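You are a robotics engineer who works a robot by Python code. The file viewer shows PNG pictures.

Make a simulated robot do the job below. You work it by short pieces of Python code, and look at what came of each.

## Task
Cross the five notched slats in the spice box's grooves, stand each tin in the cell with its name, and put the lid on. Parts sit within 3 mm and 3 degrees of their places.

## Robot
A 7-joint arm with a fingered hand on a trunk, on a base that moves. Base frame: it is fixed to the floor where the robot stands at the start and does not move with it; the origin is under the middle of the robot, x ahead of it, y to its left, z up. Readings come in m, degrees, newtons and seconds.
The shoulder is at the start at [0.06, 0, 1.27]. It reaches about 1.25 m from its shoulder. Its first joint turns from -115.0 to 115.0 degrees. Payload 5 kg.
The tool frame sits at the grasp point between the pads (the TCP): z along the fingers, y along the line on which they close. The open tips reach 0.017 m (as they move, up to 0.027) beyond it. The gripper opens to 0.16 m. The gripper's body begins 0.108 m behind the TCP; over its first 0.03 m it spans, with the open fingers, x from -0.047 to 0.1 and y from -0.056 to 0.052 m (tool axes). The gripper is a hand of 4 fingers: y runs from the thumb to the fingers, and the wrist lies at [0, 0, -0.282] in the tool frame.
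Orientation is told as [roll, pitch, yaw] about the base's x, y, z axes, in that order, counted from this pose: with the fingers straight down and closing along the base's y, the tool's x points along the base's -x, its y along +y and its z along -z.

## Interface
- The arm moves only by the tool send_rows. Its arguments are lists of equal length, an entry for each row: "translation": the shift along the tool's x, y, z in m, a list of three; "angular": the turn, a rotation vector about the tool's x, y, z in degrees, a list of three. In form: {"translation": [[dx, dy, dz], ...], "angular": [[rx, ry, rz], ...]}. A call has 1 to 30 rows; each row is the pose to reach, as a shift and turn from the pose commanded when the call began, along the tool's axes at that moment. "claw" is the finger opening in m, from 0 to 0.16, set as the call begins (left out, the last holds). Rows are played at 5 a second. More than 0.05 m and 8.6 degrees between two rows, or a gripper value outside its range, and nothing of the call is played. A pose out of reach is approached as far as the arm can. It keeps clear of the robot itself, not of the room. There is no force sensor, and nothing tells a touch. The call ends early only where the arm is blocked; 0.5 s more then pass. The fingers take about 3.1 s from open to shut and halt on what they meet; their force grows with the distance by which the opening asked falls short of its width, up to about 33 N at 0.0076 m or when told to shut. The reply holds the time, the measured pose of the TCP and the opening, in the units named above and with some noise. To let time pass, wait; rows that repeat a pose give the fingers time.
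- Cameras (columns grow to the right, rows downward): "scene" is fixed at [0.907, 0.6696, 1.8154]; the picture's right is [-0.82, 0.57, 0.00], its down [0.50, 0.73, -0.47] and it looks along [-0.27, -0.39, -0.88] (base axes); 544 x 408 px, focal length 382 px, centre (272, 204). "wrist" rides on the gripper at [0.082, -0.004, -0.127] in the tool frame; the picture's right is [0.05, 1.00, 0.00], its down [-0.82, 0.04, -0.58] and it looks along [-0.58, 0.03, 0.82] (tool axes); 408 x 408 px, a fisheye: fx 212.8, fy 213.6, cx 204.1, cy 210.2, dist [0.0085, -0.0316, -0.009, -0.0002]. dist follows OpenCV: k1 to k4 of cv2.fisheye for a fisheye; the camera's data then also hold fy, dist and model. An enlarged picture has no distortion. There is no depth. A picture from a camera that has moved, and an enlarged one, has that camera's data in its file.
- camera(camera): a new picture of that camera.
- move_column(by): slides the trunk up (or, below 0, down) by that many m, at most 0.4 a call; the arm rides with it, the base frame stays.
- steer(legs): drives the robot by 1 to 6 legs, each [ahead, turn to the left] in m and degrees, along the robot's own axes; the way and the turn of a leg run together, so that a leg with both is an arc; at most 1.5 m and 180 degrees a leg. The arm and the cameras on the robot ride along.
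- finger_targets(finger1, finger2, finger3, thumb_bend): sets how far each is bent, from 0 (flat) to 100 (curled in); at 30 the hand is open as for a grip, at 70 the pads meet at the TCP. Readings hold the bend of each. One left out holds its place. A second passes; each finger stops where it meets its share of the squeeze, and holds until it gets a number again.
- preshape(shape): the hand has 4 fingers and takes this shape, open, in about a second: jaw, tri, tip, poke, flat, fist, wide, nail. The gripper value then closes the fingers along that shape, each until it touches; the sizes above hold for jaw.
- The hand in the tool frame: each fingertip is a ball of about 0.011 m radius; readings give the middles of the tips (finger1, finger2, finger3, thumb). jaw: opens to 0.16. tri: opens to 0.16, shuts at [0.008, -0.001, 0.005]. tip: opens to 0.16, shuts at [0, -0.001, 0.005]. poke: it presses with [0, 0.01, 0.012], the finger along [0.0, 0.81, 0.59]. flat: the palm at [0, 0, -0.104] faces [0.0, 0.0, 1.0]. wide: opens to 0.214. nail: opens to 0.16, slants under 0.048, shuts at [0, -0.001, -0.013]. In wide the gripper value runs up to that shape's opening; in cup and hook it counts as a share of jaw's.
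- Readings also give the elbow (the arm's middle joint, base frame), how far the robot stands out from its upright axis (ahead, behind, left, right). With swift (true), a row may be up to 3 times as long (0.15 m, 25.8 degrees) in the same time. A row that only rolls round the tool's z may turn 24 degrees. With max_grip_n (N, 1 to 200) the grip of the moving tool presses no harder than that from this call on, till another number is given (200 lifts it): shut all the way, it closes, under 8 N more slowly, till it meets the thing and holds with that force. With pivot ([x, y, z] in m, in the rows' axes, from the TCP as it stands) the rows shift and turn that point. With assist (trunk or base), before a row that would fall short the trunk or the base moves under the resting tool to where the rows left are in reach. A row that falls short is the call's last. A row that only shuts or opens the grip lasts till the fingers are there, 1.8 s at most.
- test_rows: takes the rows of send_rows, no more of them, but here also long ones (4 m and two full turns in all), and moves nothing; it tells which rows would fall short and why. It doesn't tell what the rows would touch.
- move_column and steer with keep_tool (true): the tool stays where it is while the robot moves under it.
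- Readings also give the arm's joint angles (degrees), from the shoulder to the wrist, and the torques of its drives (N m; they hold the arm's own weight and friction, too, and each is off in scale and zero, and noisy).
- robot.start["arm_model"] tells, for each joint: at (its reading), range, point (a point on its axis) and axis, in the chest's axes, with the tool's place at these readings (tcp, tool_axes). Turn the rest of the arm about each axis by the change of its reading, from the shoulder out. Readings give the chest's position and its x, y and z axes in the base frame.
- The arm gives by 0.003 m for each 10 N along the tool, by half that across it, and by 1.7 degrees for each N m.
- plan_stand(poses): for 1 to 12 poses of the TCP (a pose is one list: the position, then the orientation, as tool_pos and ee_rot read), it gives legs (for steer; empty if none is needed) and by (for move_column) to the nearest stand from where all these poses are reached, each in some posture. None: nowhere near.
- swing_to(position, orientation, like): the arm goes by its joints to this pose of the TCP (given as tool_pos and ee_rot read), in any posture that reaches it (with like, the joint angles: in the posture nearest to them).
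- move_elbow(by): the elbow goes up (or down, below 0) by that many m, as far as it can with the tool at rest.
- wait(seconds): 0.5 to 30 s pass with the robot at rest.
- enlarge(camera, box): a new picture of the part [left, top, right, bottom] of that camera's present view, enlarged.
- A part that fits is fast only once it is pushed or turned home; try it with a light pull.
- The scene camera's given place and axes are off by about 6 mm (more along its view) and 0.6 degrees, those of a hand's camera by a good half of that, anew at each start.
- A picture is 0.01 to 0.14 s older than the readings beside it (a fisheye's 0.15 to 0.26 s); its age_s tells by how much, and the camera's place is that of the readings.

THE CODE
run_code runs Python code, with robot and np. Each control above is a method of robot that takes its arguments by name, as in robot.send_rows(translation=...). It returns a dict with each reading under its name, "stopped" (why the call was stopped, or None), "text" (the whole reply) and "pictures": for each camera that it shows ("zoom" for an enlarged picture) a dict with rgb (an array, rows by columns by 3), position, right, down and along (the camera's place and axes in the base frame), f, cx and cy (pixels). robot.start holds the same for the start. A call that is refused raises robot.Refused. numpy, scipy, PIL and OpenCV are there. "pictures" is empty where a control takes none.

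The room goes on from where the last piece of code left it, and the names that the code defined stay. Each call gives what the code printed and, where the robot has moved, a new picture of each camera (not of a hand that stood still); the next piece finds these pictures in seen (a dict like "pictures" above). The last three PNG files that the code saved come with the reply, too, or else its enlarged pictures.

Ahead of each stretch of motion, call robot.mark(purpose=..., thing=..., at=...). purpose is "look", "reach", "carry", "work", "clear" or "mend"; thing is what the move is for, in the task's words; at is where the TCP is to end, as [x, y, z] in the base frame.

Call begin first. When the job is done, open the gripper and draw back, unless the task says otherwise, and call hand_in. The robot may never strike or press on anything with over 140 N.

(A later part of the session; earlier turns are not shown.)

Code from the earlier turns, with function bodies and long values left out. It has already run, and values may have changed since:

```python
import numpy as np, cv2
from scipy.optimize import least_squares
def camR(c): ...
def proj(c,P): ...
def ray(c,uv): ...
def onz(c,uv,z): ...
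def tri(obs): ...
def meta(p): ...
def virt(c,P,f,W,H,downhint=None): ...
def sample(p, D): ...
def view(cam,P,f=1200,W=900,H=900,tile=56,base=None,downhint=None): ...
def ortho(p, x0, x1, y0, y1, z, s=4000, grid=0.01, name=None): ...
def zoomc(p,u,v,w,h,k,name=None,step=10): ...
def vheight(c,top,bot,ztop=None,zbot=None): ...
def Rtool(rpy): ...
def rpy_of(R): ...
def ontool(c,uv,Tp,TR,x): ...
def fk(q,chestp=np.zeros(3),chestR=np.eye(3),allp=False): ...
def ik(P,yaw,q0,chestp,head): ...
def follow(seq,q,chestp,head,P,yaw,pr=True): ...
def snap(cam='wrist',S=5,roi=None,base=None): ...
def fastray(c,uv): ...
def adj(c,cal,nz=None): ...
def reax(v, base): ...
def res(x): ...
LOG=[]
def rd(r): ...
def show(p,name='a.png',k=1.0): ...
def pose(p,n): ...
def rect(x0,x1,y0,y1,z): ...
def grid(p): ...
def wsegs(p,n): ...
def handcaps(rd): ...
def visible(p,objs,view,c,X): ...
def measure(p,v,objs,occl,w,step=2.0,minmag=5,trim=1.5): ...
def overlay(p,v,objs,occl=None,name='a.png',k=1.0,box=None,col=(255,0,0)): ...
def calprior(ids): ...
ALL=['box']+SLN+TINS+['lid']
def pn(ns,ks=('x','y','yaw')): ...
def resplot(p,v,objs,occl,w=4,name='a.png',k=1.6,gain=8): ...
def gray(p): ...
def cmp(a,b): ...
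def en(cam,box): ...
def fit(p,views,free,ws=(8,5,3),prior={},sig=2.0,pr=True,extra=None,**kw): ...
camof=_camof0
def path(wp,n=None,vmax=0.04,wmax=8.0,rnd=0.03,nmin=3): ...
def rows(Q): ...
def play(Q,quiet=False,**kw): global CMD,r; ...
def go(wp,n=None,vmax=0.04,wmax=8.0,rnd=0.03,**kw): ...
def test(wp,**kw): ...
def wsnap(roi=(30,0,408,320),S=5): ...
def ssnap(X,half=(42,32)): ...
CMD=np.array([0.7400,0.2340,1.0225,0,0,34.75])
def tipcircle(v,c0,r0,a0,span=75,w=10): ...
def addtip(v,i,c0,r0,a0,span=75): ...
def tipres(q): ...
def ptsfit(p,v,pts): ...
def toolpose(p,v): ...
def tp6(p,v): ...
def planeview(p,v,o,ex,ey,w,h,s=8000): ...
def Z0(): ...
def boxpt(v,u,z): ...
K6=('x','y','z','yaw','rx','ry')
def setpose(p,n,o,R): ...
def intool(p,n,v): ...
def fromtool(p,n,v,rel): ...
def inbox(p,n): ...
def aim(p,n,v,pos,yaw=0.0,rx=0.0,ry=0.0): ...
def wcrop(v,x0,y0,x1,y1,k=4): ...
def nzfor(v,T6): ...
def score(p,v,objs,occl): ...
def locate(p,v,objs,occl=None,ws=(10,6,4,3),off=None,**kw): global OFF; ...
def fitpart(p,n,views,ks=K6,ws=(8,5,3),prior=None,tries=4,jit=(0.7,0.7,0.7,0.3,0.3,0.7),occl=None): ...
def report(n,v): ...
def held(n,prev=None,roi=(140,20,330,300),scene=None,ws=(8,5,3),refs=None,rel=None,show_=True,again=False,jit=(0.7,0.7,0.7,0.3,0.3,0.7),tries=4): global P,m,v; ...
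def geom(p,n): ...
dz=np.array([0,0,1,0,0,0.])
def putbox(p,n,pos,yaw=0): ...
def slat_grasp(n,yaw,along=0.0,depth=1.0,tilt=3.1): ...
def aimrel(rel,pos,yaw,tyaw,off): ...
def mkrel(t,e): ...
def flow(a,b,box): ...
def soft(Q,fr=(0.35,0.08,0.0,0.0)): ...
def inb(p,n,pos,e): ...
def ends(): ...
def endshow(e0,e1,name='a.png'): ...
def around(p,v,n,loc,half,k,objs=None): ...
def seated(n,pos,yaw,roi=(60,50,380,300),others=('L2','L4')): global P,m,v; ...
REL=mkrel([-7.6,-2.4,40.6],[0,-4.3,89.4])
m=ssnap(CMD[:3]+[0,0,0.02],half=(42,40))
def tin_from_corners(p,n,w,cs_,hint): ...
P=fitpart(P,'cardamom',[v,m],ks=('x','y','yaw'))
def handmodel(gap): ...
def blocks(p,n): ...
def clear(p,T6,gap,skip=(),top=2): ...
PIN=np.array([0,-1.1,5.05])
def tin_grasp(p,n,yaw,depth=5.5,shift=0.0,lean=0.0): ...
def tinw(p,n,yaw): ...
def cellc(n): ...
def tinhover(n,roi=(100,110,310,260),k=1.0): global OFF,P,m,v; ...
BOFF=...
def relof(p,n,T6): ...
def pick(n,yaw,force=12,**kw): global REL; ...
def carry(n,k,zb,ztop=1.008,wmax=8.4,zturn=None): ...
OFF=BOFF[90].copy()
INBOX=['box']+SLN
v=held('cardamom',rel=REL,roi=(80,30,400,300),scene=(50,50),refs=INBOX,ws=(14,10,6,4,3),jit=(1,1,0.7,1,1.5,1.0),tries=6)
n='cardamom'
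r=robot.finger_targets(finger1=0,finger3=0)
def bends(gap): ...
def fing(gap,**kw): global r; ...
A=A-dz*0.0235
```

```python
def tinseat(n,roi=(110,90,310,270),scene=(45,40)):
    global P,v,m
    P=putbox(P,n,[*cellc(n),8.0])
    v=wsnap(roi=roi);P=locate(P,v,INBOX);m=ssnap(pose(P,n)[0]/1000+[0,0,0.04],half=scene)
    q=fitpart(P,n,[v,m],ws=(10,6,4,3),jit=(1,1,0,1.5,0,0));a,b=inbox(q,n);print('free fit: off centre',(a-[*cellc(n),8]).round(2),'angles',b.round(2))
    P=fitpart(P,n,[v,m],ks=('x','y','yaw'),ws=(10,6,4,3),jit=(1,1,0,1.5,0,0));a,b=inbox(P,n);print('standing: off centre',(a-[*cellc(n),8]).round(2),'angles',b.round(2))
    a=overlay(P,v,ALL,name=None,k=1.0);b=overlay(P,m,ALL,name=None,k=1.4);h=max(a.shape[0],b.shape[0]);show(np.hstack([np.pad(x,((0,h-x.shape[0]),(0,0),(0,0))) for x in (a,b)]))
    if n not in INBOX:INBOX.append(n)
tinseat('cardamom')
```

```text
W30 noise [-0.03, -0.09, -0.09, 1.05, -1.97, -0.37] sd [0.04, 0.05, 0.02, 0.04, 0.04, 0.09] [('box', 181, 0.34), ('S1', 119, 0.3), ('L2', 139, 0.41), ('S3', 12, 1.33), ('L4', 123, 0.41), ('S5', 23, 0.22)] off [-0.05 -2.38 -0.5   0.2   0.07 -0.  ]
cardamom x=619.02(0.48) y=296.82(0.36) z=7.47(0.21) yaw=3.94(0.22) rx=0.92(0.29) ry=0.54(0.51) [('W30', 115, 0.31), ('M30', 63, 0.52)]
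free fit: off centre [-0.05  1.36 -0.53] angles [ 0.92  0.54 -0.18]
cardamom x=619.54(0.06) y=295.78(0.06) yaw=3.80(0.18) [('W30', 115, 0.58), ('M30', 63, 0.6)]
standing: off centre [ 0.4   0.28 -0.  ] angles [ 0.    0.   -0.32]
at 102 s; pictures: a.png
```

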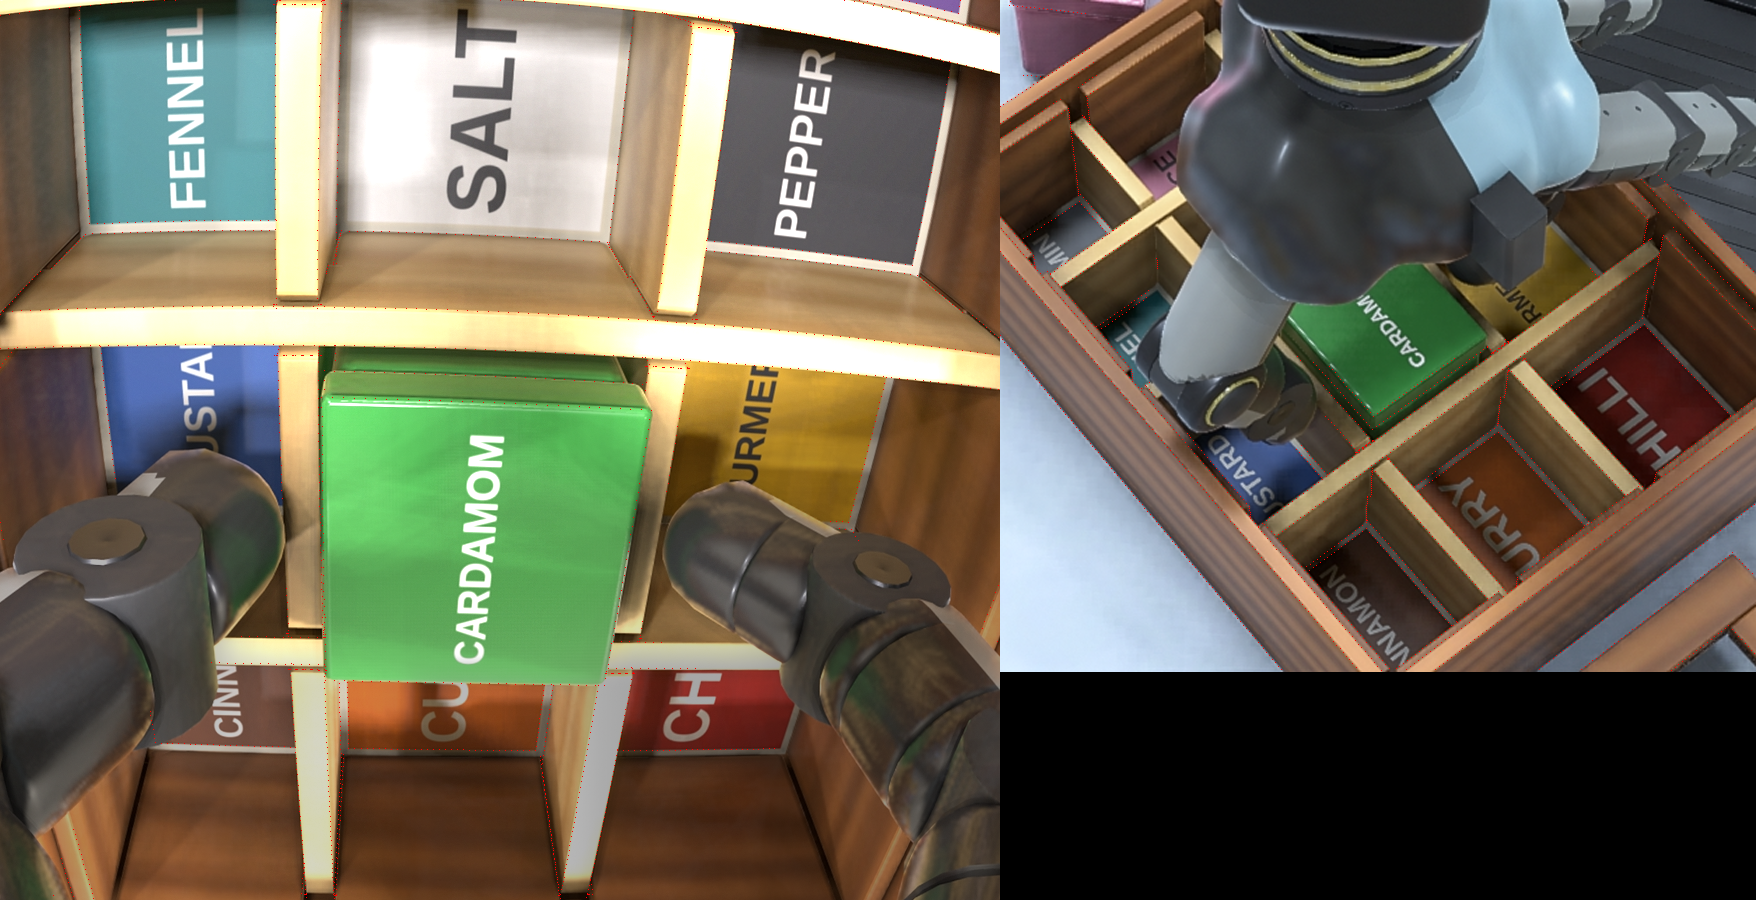

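```python
_hm=handmodel
def handmodel(gap,spare=0):
    X,Rr,nm=_hm(gap);X=X.copy();i=[k for k,s in enumerate(nm) if s=='spare']
    if spare==0:X[i]+=np.outer(np.clip((X[i,1]-43)/79,0,1),[0,4,-3])
    return X,Rr,nm
def reach(n,yaw,off,ztop=0.972,hover=0.021,**kw):
    global OFF
    OFF=np.array(off,float);G=tin_grasp(P,n,yaw,**kw)-OFF;print(G.round(4))
    robot.mark(purpose='reach',thing=n+' tin',at=G[:3].round(4).tolist())
    up=CMD.copy();up[2]=max(ztop,CMD[2]+0.012);Hv=G+dz*hover;ab=Hv.copy();ab[2]=ztop-0.005
    Q_=soft(path([up,ab,Hv],vmax=0.04,wmax=8.4,rnd=[0.025,0.03]),fr=(0.25,0.03,0));return Q_
def pathclear(Q_,gap,skip=(),nsub=3):
    Qs=np.vstack([CMD,Q_]);out=[]
    for i in range(1,len(Qs)):
        for s in np.arange(1,nsub+1)/nsub:out.append(clear(P,Qs[i-1]+(Qs[i]-Qs[i-1])*s+OFF,gap,skip)[0]+(i,))
    print(len(Q_),'rows; least room',sorted(out)[:1],'mid',sorted([o for o in out if 2<o[3]<len(Q_)-3])[:1])
Q_=reach('curry',P['curry.yaw']-90,[-0.001,-0.0005,0,0,0,0]);pathclear(Q_,58)
play(Q_)
```

```text
[ 0.961   0.0558  0.9157  2.1829  0.     80.493 ]
17 rows; least room [(5.1, 'cardamom', 'thumb', 1)] mid [(19.8, 'box', 'thumb', 4)]
rows 17 t 105.3 stopped None cmd [0.961, 0.0558, 0.9367, 2.1829, 0.0, 80.493] err [0.6, 0.5, -1.2, 0.2, 0.1, 0.4] gap 0.1603
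  tips [[0.0301, 0.1283, -0.0184], [-0.0006, 0.0387, 0.0056], [-0.0309, 0.1254, -0.0157], [-0.0002, -0.0426, 0.0041]] bend [0.0, 56.0, 0.0, 55.0] 
  q [51.7, 49.3, 25.6, 78.9, -22.0, 59.2, -157.8] tau [0.09, -44.82, 6.02, -12.96, -0.01, -0.16, 0.01] trunk [-0.495, 0.495]
at 105 s; pictures: scene, wrist
```

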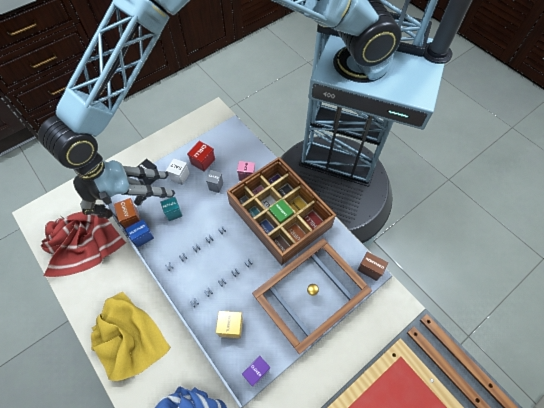

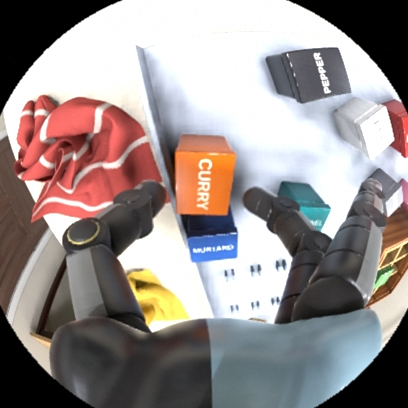

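```python
tinhover('curry')
```

```text
scene: moved [ 0.04  0.05 -0.  ] [('M31', 'curry', 115, 0.3)]
W31 noise [0.1, 0.01, -0.09, -0.51, -0.09, 1.68] sd [0.08, 0.09, 0.06, 0.08, 0.12, 0.19] [('curry', 98, 0.46), ('fennel', 25, 0.27), ('mustard', 56, 0.22)] off [-0.43  1.34  0.37  0.32  0.03  0.18]
in box [331.43, -250.35, 0.0] [0.0, 0.0, 166.37]
in tool [1.88, -3.97, 76.32] [-0.04, -2.5, 90.18]
at 105 s; pictures: a.png
```

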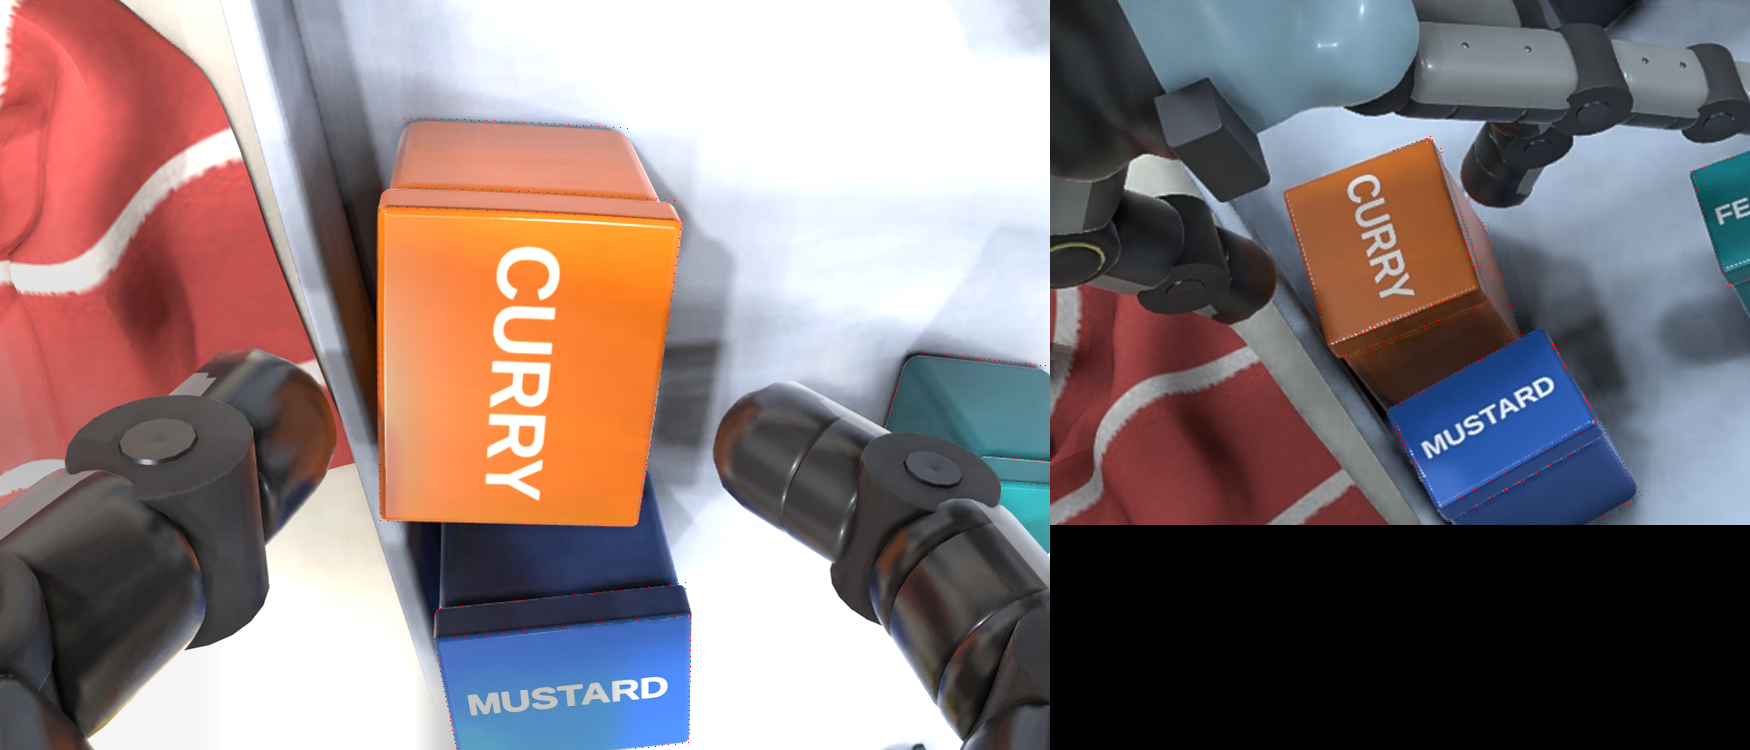

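```python
def pick(n,yaw,**kw):
    global REL
    Gt=tin_grasp(P,n,yaw,**kw);G=Gt-OFF*[1,1,0.5,0.5,0.5,1];REL=relof(P,n,Gt)
    d=CMD[2]-G[2];play([G+dz*d*f for f in (0.8,0.5,0.22,0.05,0)],quiet=True)
    fing(tinw(P,n,yaw)-16,finger1=0,finger3=0)
pick('curry',P['curry.yaw']-90)
Q_=carry('curry',-90,68);print(len(Q_))
show(en('wrist',[130,120,290,280]))
```

```text
rows 5 t 106.5 stopped None cmd [0.9604, 0.0539, 0.9156, 2.0253, -0.0139, 80.3102] err [0.8, -0.5, -1.2, 0.3, 0.0, -0.0] gap 0.1603
t 107.7 asked 30.6 bend [0.0, 59.0, 0.0, 60.0] tips [[0.0301, 0.1283, -0.0184], [0.0003, 0.0314, 0.0076], [-0.0309, 0.1254, -0.0157], [0.0004, -0.0349, 0.0061]] gap now 44.3 None
[  0.6174   0.3599   0.9839   2.1829  -0.1    -86.0293]
29
at 108 s; pictures: scene, wrist, a.png
```

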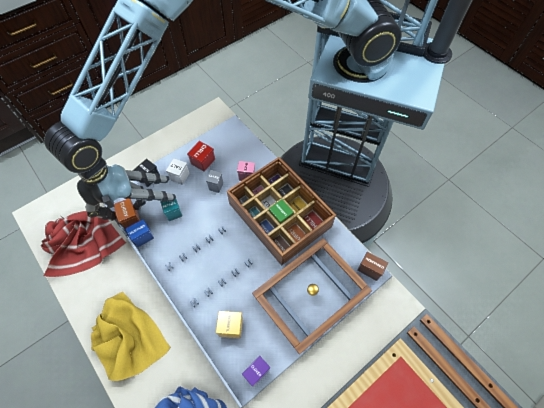

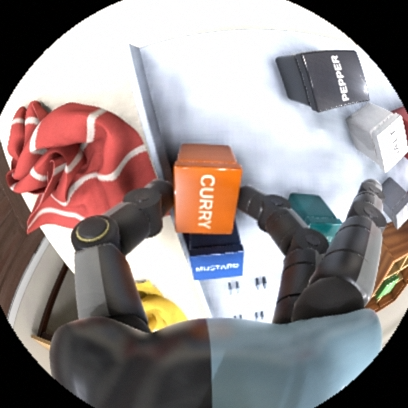

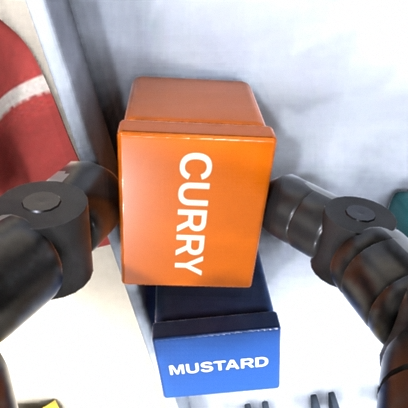

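```python
play(Q_)
```

```text
rows 29 t 113.6 stopped None cmd [0.6174, 0.3599, 0.9839, 2.1829, -0.1, -86.0293] err [0.0, -0.2, 0.1, 0.1, 0.0, -0.1] gap 0.1441
  tips [[0.0301, 0.1283, -0.0184], [-0.0001, 0.0373, 0.0073], [-0.0309, 0.1254, -0.0157], [0.0004, -0.0272, 0.0022]] bend [0.0, 56.0, 0.0, 61.0] 
  q [-2.4, 17.8, -4.0, 124.3, 0.1, 35.9, 29.4] tau [-0.6, -26.04, -0.58, -11.92, 0.01, -0.41, 0.05] trunk [-0.495, 0.495]
at 114 s; pictures: scene, wrist
```

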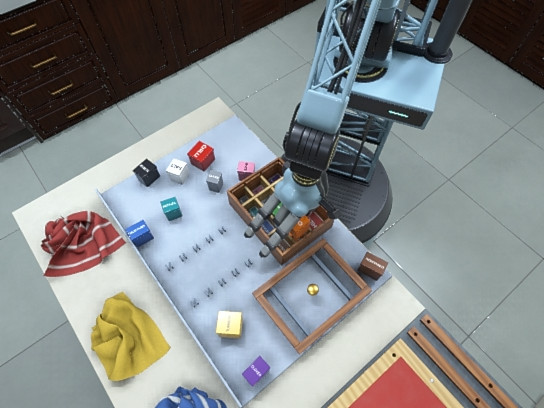

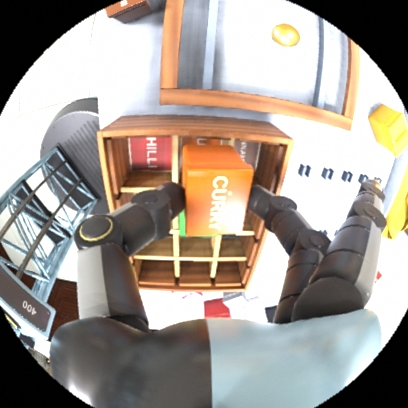

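```python
def tinheld(n,k,roi=(100,60,330,290),scene=(45,45)):
    global OFF,v
    OFF=BOFF[k].copy()
    v=held(n,rel=REL,roi=roi,scene=scene,refs=INBOX,ws=(14,10,6,4,3),jit=(1,1,0.7,1,1.5,1.0),tries=6,show_=False)
    a,b=inbox(P,n);print('off centre',(a[:2]-cellc(n)).round(2),'planned in tool',REL[0].round(2))
    a=overlay(P,v,ALL,name=None,k=0.8);b=overlay(P,m,ALL,name=None,k=1.4);h=max(a.shape[0],b.shape[0]);show(np.hstack([np.pad(x,((0,h-x.shape[0]),(0,0),(0,0))) for x in (a,b)]))
tinheld('curry',-90)
```

```text
W32 noise [0.1, -0.02, 0.41, -1.05, -1.64, -2.08] sd [0.03, 0.06, 0.02, 0.11, 0.05, 0.1] [('box', 654, 0.38), ('S1', 18, 0.78), ('L2', 90, 0.26), ('S3', 34, 0.28), ('L4', 115, 0.48), ('S5', 104, 0.43), ('cardamom', 18, 0.35)] off [-2.52 -0.78 -0.9   0.26  0.1   0.47]
curry x=608.06(0.11) y=357.41(0.21) z=70.45(0.26) yaw=4.09(0.19) rx=-0.39(0.14) ry=6.18(0.15) [('W32', 115, 0.38), ('M32', 53, 0.63)]
in box [1.25, 76.51, 70.45] [-0.39, 6.18, -0.03]
in tool [-1.18, -9.13, 51.56] [-0.41, -8.62, 90.35]
off centre [-6.63 -1.25] planned in tool [-0.   -3.   54.97]
at 114 s; pictures: a.png
```

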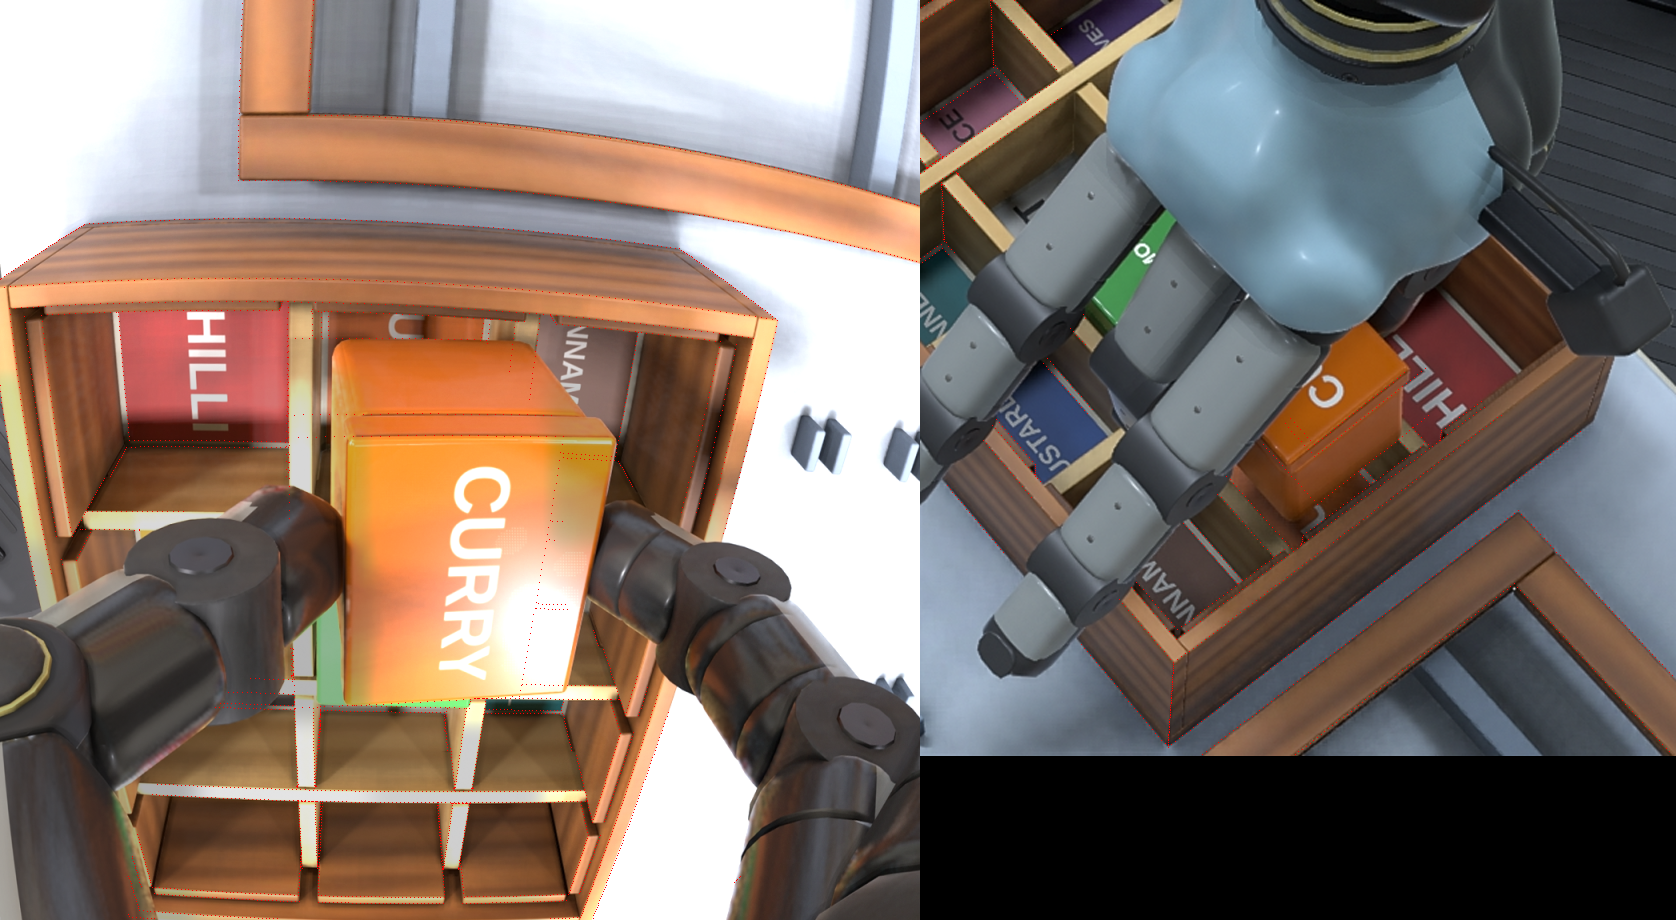

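```python
def cornerfit(p,n,w,pts):
    ks=pn([n],K6);x0=np.array([p[k] for k in ks]);c=camof(p,w)
    def f(x):
        q=dict(p);q.update(zip(ks,x));o,R=pose(q,n);return np.concatenate([proj(c,(o+R@np.array(l,float))/1000)-np.array(u) for l,u in pts])
    s=least_squares(f,x0);print(s.fun.round(0));q=dict(p);q.update(zip(ks,s.x));return q
n='curry';a=P[n+'.a']/2-.5;b=P[n+'.b']/2-.5;h=P['ht']-.3;k=1/.8
P=cornerfit(P,n,v,[([-a,b,h],(349*k,438*k)),([a,b,h],(613*k,437*k)),([a,-b,h],(566*k,690*k)),([-a,-b,h],(346*k,705*k)),([-a+1,b-1,1],(335*k,341*k)),([a-1,b-1,1],(528*k,343*k))])
P=fitpart(P,n,[v,m],ws=(6,4,3),tries=6);report(n,v);print(cellc(n))
a=overlay(P,v,ALL,name=None,k=0.8);b=overlay(P,m,ALL,name=None,k=1.4);h=max(a.shape[0],b.shape[0]);show(np.hstack([np.pad(x,((0,h-x.shape[0]),(0,0),(0,0))) for x in (a,b)]))
```

```text
[-0. -0.  0. -0. -1.  1.  1. -0.  0.  0. -1. -1.]
curry x=617.66(0.10) y=358.08(0.16) z=69.34(0.21) yaw=4.12(0.15) rx=-0.35(0.12) ry=6.13(0.13) [('W32', 150, 0.37), ('M32', 80, 0.61)]
in box [10.88, 76.49, 69.34] [-0.35, 6.13, -0.0]
in tool [-1.25, 0.44, 53.08] [-0.37, -8.57, 90.33]
[ 7.88634259 77.76196512]
at 114 s; pictures: a.png
```

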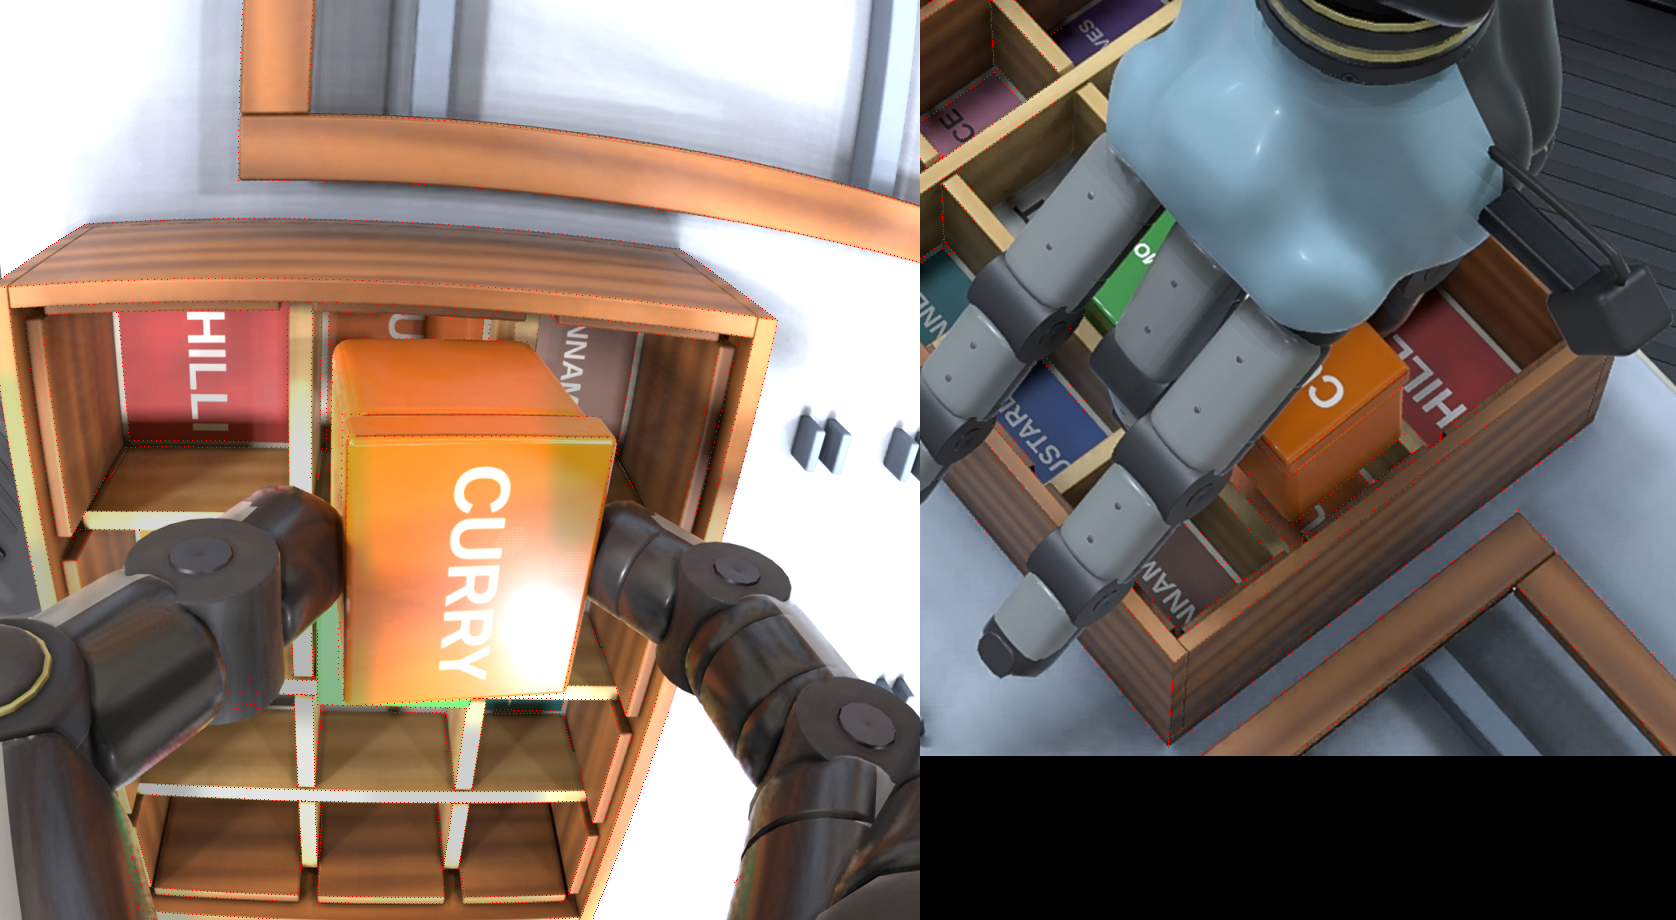

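```python
A=aim(P,'curry',v,[*cellc('curry'),55]);print(A.round(4))
mid=A+dz*0.013
play(soft([(CMD+mid)/2,mid,A+dz*0.007,A],fr=(0.3,0.06,0,0)))
```

```text
[  0.6087   0.3602   0.969    8.3128   0.2709 -86.0364]
rows 7 t 115.4 stopped None cmd [0.6087, 0.3602, 0.969, 8.3128, 0.2709, -86.0364] err [-1.1, 0.2, -0.1, -0.2, 0.2, 0.0] gap 0.1441
  tips [[0.0301, 0.1283, -0.0184], [-0.0001, 0.0373, 0.0073], [-0.0309, 0.1254, -0.0157], [0.0004, -0.0272, 0.0022]] bend [0.0, 56.0, 0.0, 61.0] 
  q [-6.4, 16.8, -6.2, 129.3, -4.6, 26.8, 35.6] tau [-0.58, -24.55, -0.24, -11.58, -0.03, -0.75, 0.0] trunk [-0.495, 0.495]
at 115 s; pictures: scene, wrist
```

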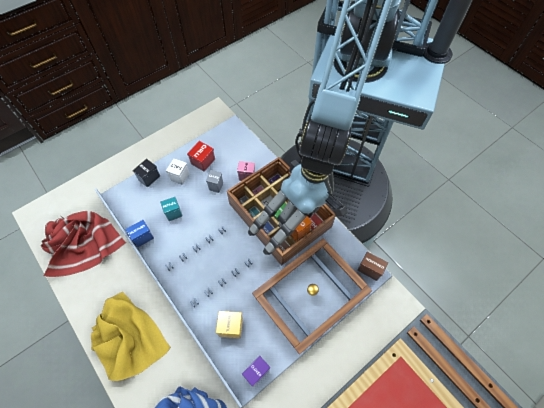

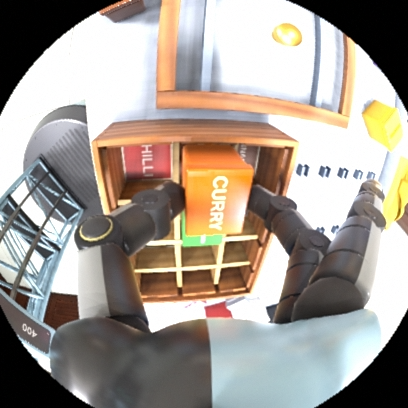

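```python
REL=intool(P,'curry',W32);tinheld('curry',-90)
```

```text
W33 noise [0.07, -0.1, -0.08, 0.06, -1.17, 0.75] sd [0.04, 0.06, 0.02, 0.1, 0.05, 0.1] [('box', 562, 0.65), ('S1', 52, 0.51), ('L2', 82, 0.25), ('S3', 19, 0.37), ('L4', 151, 0.42), ('S5', 103, 0.43), ('cardamom', 50, 0.49)] off [-2.13 -1.27 -0.45 -0.05  0.25 -0.08]
curry x=614.62(0.11) y=358.98(0.18) z=55.58(0.19) yaw=3.48(0.14) rx=0.35(0.13) ry=0.28(0.13) [('W33', 154, 0.41), ('M33', 83, 0.61)]
in box [7.92, 77.61, 55.58] [0.35, 0.28, -0.64]
in tool [-0.99, 0.44, 52.89] [-0.23, -8.55, 90.41]
off centre [ 0.03 -0.15] planned in tool [-1.25  0.44 53.08]
at 115 s; pictures: a.png
```

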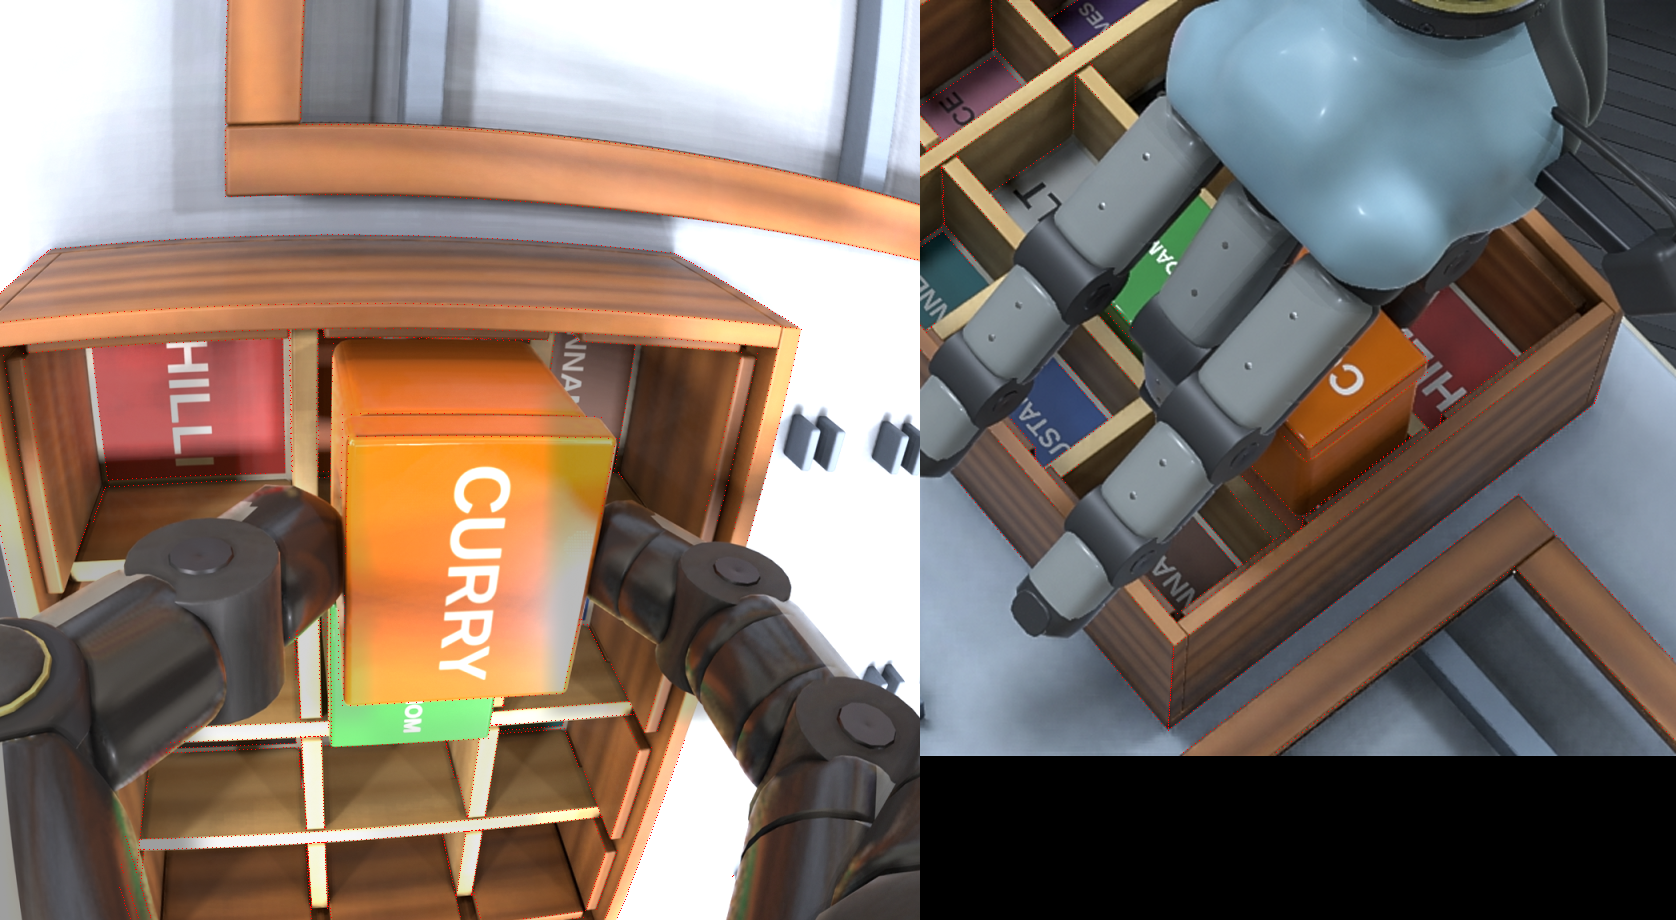

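```python
def handmodel(gap):
    if np.ndim(gap):yf,yt,zf,zt=gap
    else:yf,yt,zf,zt=gap/2+10.3,gap/2+12.6,6.3,3.8
    S=[]
    def chain(pts,rs,nm):
        for a,b,ra,rb in zip(pts[:-1],pts[1:],rs[:-1],rs[1:]):
            for s in np.linspace(0,1,8):S.append((np.array(a)+(np.array(b)-np.array(a))*s,ra+(rb-ra)*s,nm))
    chain([(0,yf,zf),(0,21+0.86*yf,-14.5),(0,41+0.56*yf,-53),(0,43,-115)],[11,14,15,16],'finger')
    chain([(0,-yt,zt),(0,-16.9-0.745*yt,-18),(0,-47.5-0.42*yt,-54),(0,-43,-115)],[12,14.5,17,18],'thumb')
    for x in (-30,30):chain([(x,SP[0],SP[1]),(x,43+(SP[0]-43)*0.76,SP[1]-22),(x,43+(SP[0]-43)*0.42,-66+(SP[1]+13)*0.4),(x,43,-115)],[12,14,15,16],'spare')
    S.append((np.array([90,-4,-137]),22,'camera'))
    return np.array([s[0] for s in S],float),np.array([s[1] for s in S]),[s[2] for s in S]
SP=(126,-16)
def fing2(yf,yt,**kw):
    global r
    a=float(np.interp(yf,[10.6,15.5,30.2,39.2,89.8],[70,67.5,60,56,30]));b=float(np.interp(yt,[13.2,18,32.8,42.4,91.5],[69.5,67,59.2,55,30]))
    r=robot.finger_targets(finger2=round(a,1),thumb_bend=round(b,1),**kw);LOG.append(rd(r))
    print('t',r['clock'],'asked',round(yf,1),round(yt,1),'bend',r['bend'],'tips',r['fingertips'],'gap now',round((r['fingertips'][1][1]-r['fingertips'][3][1])*1000-22,1),r['stopped']);return r
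def lower(n,yf1,yt1,margin=1.0,do=True):
    t=np.array(r['fingertips'])*1000;g0=np.array([t[1,1],-t[3,1],t[1,2],t[3,2]]);g1=np.array([yf1,yt1,6.3,4.0]);off=tp6(P,v)-v['cmd']
    for zb in np.arange(9,50,0.5):
        A=aim(P,n,v,[*cellc(n),zb]);c=min(clear(P,A+off,g0+(g1-g0)*s,skip=[n])[0] for s in (0,0.25,0.5,0.75,1))
        if c[0]>=margin:break
    print('release at',zb,'drop',zb-8,c,A.round(4))
    if not do:return A
    z_now=inbox(P,n)[0][2];Q_=path([A+dz*(z_now-zb-2.5)/1000,A],vmax=0.010,wmax=2,rnd=0.002)
    first=A+dz*(z_now-zb-2)/1000;Q_[:,[0,1,3,4,5]]=first[[0,1,3,4,5]];Q_=np.vstack([Q_,A+(Q_[-2]-A)*0]) if False else Q_
    play(Q_,quiet=True);robot.mark(purpose='clear',thing=n+' tin',at=np.r_[A[:2],0.972].round(4).tolist());fing2(yf1,yt1)
lower('curry',41.5,40)
```

```text
release at 16.0 drop 8.0 (1.1, 'L4', 'thumb') [  0.6084   0.3606   0.9294   8.593   -0.0785 -85.3948]
rows 8 t 117.2 stopped None cmd [0.6084, 0.3606, 0.9294, 8.593, -0.0785, -85.3948] err [-1.4, -0.6, -0.2, 0.1, -0.0, 0.1] gap 0.1437
t 118.3 asked 41.5 40 bend [0.0, 54.0, 0.0, 56.0] tips [[0.0301, 0.1283, -0.0184], [0.0003, 0.0422, 0.0068], [-0.0309, 0.1254, -0.0157], [-0.0005, -0.0396, 0.0042]] gap now 59.8 None
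at 118 s; pictures: scene, wrist
```

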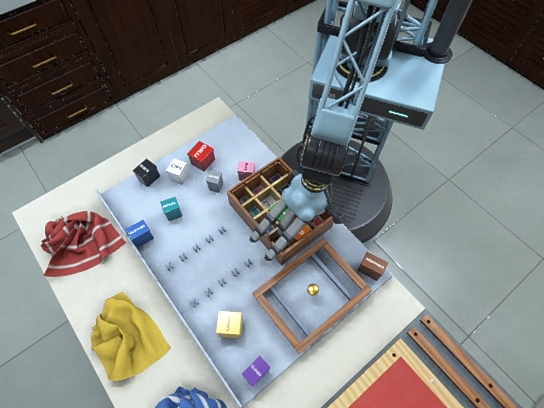

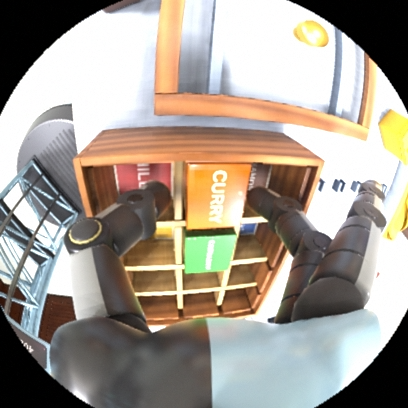

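```python
tinseat('curry')
```

```text
W34 noise [0.1, -0.02, -0.02, -0.65, -1.3, 1.02] sd [0.04, 0.06, 0.03, 0.06, 0.06, 0.1] [('box', 246, 0.37), ('S1', 63, 0.54), ('L2', 37, 0.2), ('S3', 21, 0.76), ('L4', 100, 0.47), ('S5', 4, 0.53), ('cardamom', 79, 0.76)] off [-2.79 -1.18 -0.08  0.32  0.07  0.09]
curry x=614.64(0.12) y=360.10(0.40) z=8.49(0.31) yaw=4.31(0.14) rx=0.57(0.27) ry=0.54(0.12) [('W34', 129, 0.29), ('M34', 36, 0.33)]
free fit: off centre [0.13 0.97 0.49] angles [0.57 0.54 0.19]
curry x=615.52(0.05) y=359.41(0.07) yaw=4.94(0.14) [('W34', 136, 0.5), ('M34', 36, 0.1)]
standing: off centre [ 0.96  0.21 -0.  ] angles [0.   0.   0.82]
at 118 s; pictures: a.png
```

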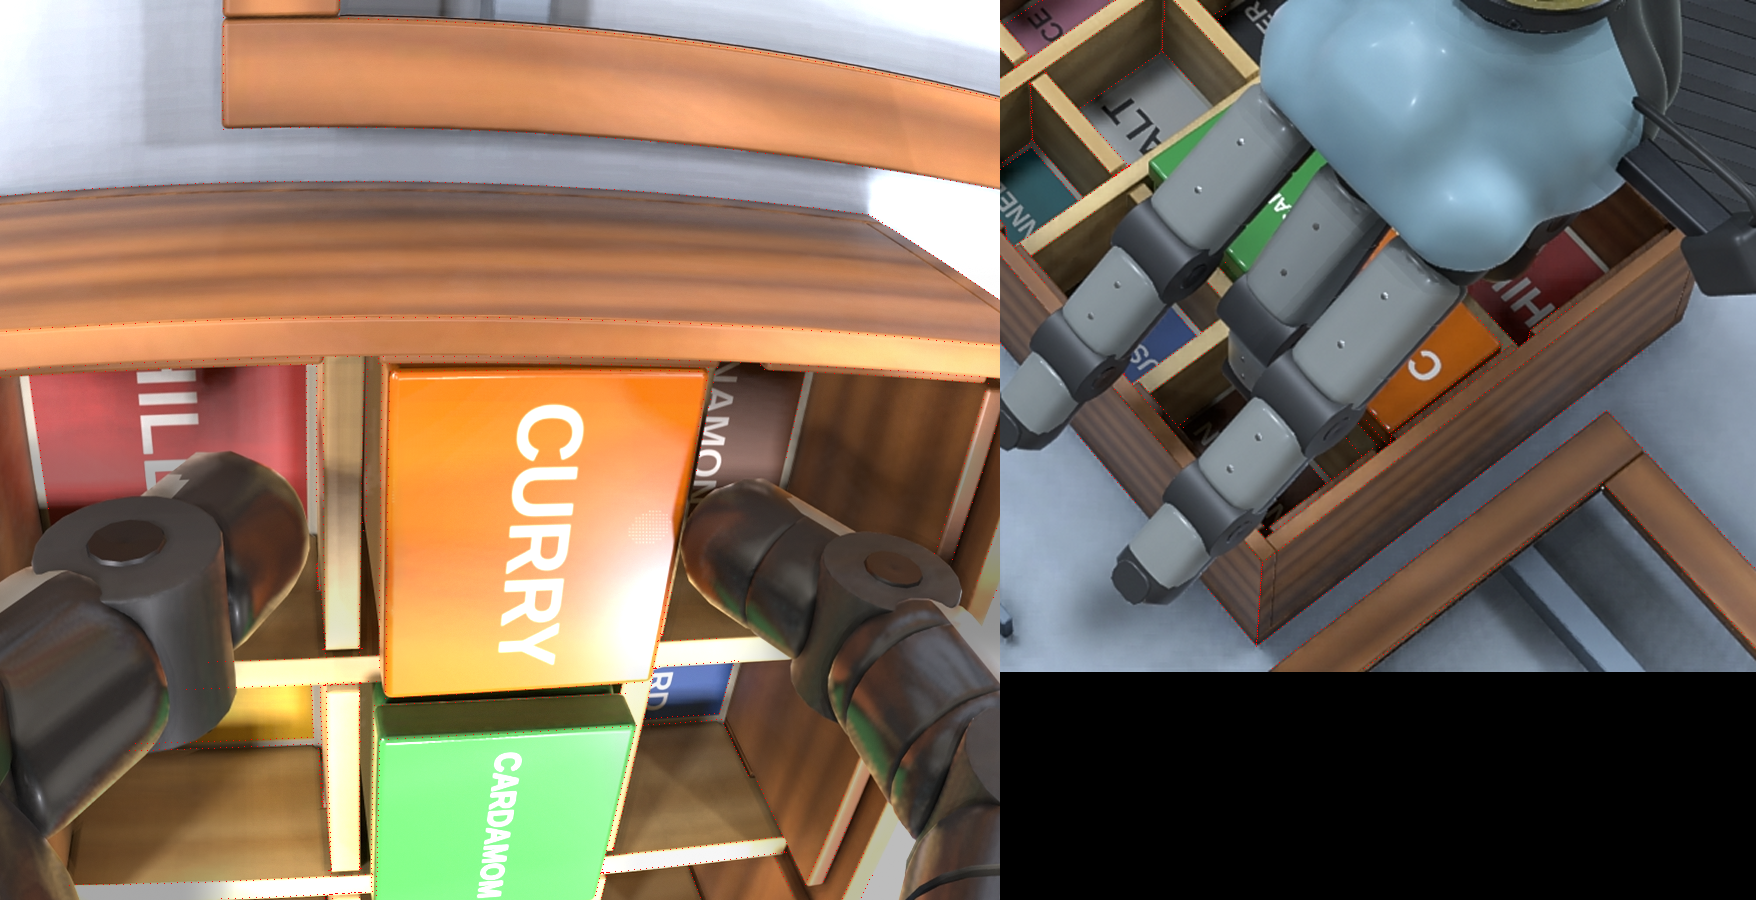

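```python
import inspect
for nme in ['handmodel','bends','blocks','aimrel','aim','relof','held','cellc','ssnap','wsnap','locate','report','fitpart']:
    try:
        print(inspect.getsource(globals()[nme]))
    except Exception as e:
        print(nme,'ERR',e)
import dis
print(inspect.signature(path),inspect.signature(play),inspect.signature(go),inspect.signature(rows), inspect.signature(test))
print({k:r[k] for k in r if k not in('text','pictures')})
print(PIN)
s=robot.camera(camera='scene')
from PIL import Image
Image.fromarray(s['pictures']['scene']['rgb']).resize((1088,816),Image.LANCZOS).save('sc.png')
```

```text
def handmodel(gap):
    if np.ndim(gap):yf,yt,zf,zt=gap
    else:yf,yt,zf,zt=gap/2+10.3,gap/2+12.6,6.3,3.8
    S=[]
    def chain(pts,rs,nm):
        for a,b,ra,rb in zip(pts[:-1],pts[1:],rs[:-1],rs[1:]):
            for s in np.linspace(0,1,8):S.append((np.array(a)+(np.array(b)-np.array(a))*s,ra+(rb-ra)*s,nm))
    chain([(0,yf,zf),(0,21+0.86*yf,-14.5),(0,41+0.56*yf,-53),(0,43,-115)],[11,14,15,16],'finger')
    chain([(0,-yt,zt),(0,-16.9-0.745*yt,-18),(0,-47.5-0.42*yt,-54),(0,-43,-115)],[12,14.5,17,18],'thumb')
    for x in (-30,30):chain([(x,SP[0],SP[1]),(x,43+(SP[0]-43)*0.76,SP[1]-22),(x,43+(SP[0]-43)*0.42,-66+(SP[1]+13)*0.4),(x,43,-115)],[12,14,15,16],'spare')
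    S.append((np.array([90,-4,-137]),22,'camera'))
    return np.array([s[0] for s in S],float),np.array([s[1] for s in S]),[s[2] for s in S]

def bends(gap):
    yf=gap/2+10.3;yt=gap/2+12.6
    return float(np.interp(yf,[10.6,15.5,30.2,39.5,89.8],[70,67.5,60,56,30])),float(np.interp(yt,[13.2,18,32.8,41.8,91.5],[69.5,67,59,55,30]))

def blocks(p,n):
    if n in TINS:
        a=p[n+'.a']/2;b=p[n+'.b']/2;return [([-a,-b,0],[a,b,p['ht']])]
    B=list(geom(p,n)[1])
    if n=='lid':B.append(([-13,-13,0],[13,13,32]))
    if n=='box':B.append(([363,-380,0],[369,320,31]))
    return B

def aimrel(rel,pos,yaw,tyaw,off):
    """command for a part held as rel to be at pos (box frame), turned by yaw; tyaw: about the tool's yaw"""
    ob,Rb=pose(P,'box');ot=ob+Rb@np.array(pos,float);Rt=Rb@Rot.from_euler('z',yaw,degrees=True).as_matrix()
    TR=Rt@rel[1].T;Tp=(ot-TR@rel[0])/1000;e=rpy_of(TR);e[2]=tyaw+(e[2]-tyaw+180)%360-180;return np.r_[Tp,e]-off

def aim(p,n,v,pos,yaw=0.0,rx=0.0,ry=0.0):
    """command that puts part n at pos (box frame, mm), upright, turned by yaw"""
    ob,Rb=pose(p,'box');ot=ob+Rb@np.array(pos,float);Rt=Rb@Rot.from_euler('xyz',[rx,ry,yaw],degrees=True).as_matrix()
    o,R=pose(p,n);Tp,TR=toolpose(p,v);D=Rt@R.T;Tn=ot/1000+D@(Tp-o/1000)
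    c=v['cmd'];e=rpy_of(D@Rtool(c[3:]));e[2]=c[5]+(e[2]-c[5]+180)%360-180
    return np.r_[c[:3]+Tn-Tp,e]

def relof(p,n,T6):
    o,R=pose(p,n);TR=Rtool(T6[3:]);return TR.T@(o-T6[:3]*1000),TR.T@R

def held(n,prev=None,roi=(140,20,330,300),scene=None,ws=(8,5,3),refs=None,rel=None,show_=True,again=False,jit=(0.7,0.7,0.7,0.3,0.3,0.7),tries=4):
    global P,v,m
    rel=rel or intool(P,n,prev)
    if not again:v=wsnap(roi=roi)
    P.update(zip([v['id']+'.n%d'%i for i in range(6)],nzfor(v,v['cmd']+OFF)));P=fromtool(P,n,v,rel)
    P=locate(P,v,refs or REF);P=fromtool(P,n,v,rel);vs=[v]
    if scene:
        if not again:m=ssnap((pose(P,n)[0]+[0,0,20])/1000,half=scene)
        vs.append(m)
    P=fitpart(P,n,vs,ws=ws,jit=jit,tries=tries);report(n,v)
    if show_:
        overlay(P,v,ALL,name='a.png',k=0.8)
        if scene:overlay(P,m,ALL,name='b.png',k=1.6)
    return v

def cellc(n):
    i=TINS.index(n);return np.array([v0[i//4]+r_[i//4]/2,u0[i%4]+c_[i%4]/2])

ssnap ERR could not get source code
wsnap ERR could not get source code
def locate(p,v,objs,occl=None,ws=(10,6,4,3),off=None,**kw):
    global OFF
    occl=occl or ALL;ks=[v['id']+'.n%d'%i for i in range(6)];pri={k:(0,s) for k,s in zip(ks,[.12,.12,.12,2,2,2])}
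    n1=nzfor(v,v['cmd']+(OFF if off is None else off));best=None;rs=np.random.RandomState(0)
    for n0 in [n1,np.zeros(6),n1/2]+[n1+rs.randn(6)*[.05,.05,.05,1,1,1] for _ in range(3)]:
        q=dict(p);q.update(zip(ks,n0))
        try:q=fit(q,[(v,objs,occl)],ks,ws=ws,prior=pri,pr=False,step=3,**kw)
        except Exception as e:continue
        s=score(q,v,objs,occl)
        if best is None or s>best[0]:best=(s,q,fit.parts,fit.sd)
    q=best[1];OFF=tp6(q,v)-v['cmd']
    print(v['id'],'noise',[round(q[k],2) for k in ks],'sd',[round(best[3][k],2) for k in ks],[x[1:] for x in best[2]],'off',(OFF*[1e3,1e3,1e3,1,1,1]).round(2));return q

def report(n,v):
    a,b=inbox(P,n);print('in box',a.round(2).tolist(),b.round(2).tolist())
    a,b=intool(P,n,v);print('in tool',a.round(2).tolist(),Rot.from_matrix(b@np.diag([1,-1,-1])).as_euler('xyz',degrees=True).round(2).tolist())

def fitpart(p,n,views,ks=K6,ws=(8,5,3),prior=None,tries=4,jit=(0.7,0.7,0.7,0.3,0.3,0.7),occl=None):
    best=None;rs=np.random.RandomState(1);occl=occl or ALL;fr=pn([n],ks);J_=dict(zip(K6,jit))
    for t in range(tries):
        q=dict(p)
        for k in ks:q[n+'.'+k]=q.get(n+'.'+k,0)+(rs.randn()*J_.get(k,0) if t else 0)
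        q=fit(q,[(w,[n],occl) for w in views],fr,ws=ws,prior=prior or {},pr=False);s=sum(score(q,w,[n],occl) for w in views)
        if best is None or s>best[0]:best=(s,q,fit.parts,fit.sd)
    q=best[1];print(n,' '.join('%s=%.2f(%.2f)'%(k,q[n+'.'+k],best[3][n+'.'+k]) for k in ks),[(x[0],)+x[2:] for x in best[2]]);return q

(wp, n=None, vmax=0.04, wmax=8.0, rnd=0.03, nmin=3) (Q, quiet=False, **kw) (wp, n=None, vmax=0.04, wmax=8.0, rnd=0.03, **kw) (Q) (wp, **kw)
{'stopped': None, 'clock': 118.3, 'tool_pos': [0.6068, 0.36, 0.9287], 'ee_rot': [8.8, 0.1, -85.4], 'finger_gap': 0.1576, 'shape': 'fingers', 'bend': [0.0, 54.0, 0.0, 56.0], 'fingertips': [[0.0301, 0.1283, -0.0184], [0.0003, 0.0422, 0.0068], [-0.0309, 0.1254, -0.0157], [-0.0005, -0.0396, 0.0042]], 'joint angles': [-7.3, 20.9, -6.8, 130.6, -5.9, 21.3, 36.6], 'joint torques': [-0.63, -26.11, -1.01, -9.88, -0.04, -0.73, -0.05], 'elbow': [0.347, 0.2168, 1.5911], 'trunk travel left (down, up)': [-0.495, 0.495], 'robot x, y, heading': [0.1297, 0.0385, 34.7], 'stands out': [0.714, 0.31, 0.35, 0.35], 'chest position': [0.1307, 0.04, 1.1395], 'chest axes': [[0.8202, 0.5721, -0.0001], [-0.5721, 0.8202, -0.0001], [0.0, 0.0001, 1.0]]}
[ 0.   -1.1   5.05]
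at 118 s; pictures: sc.png
```

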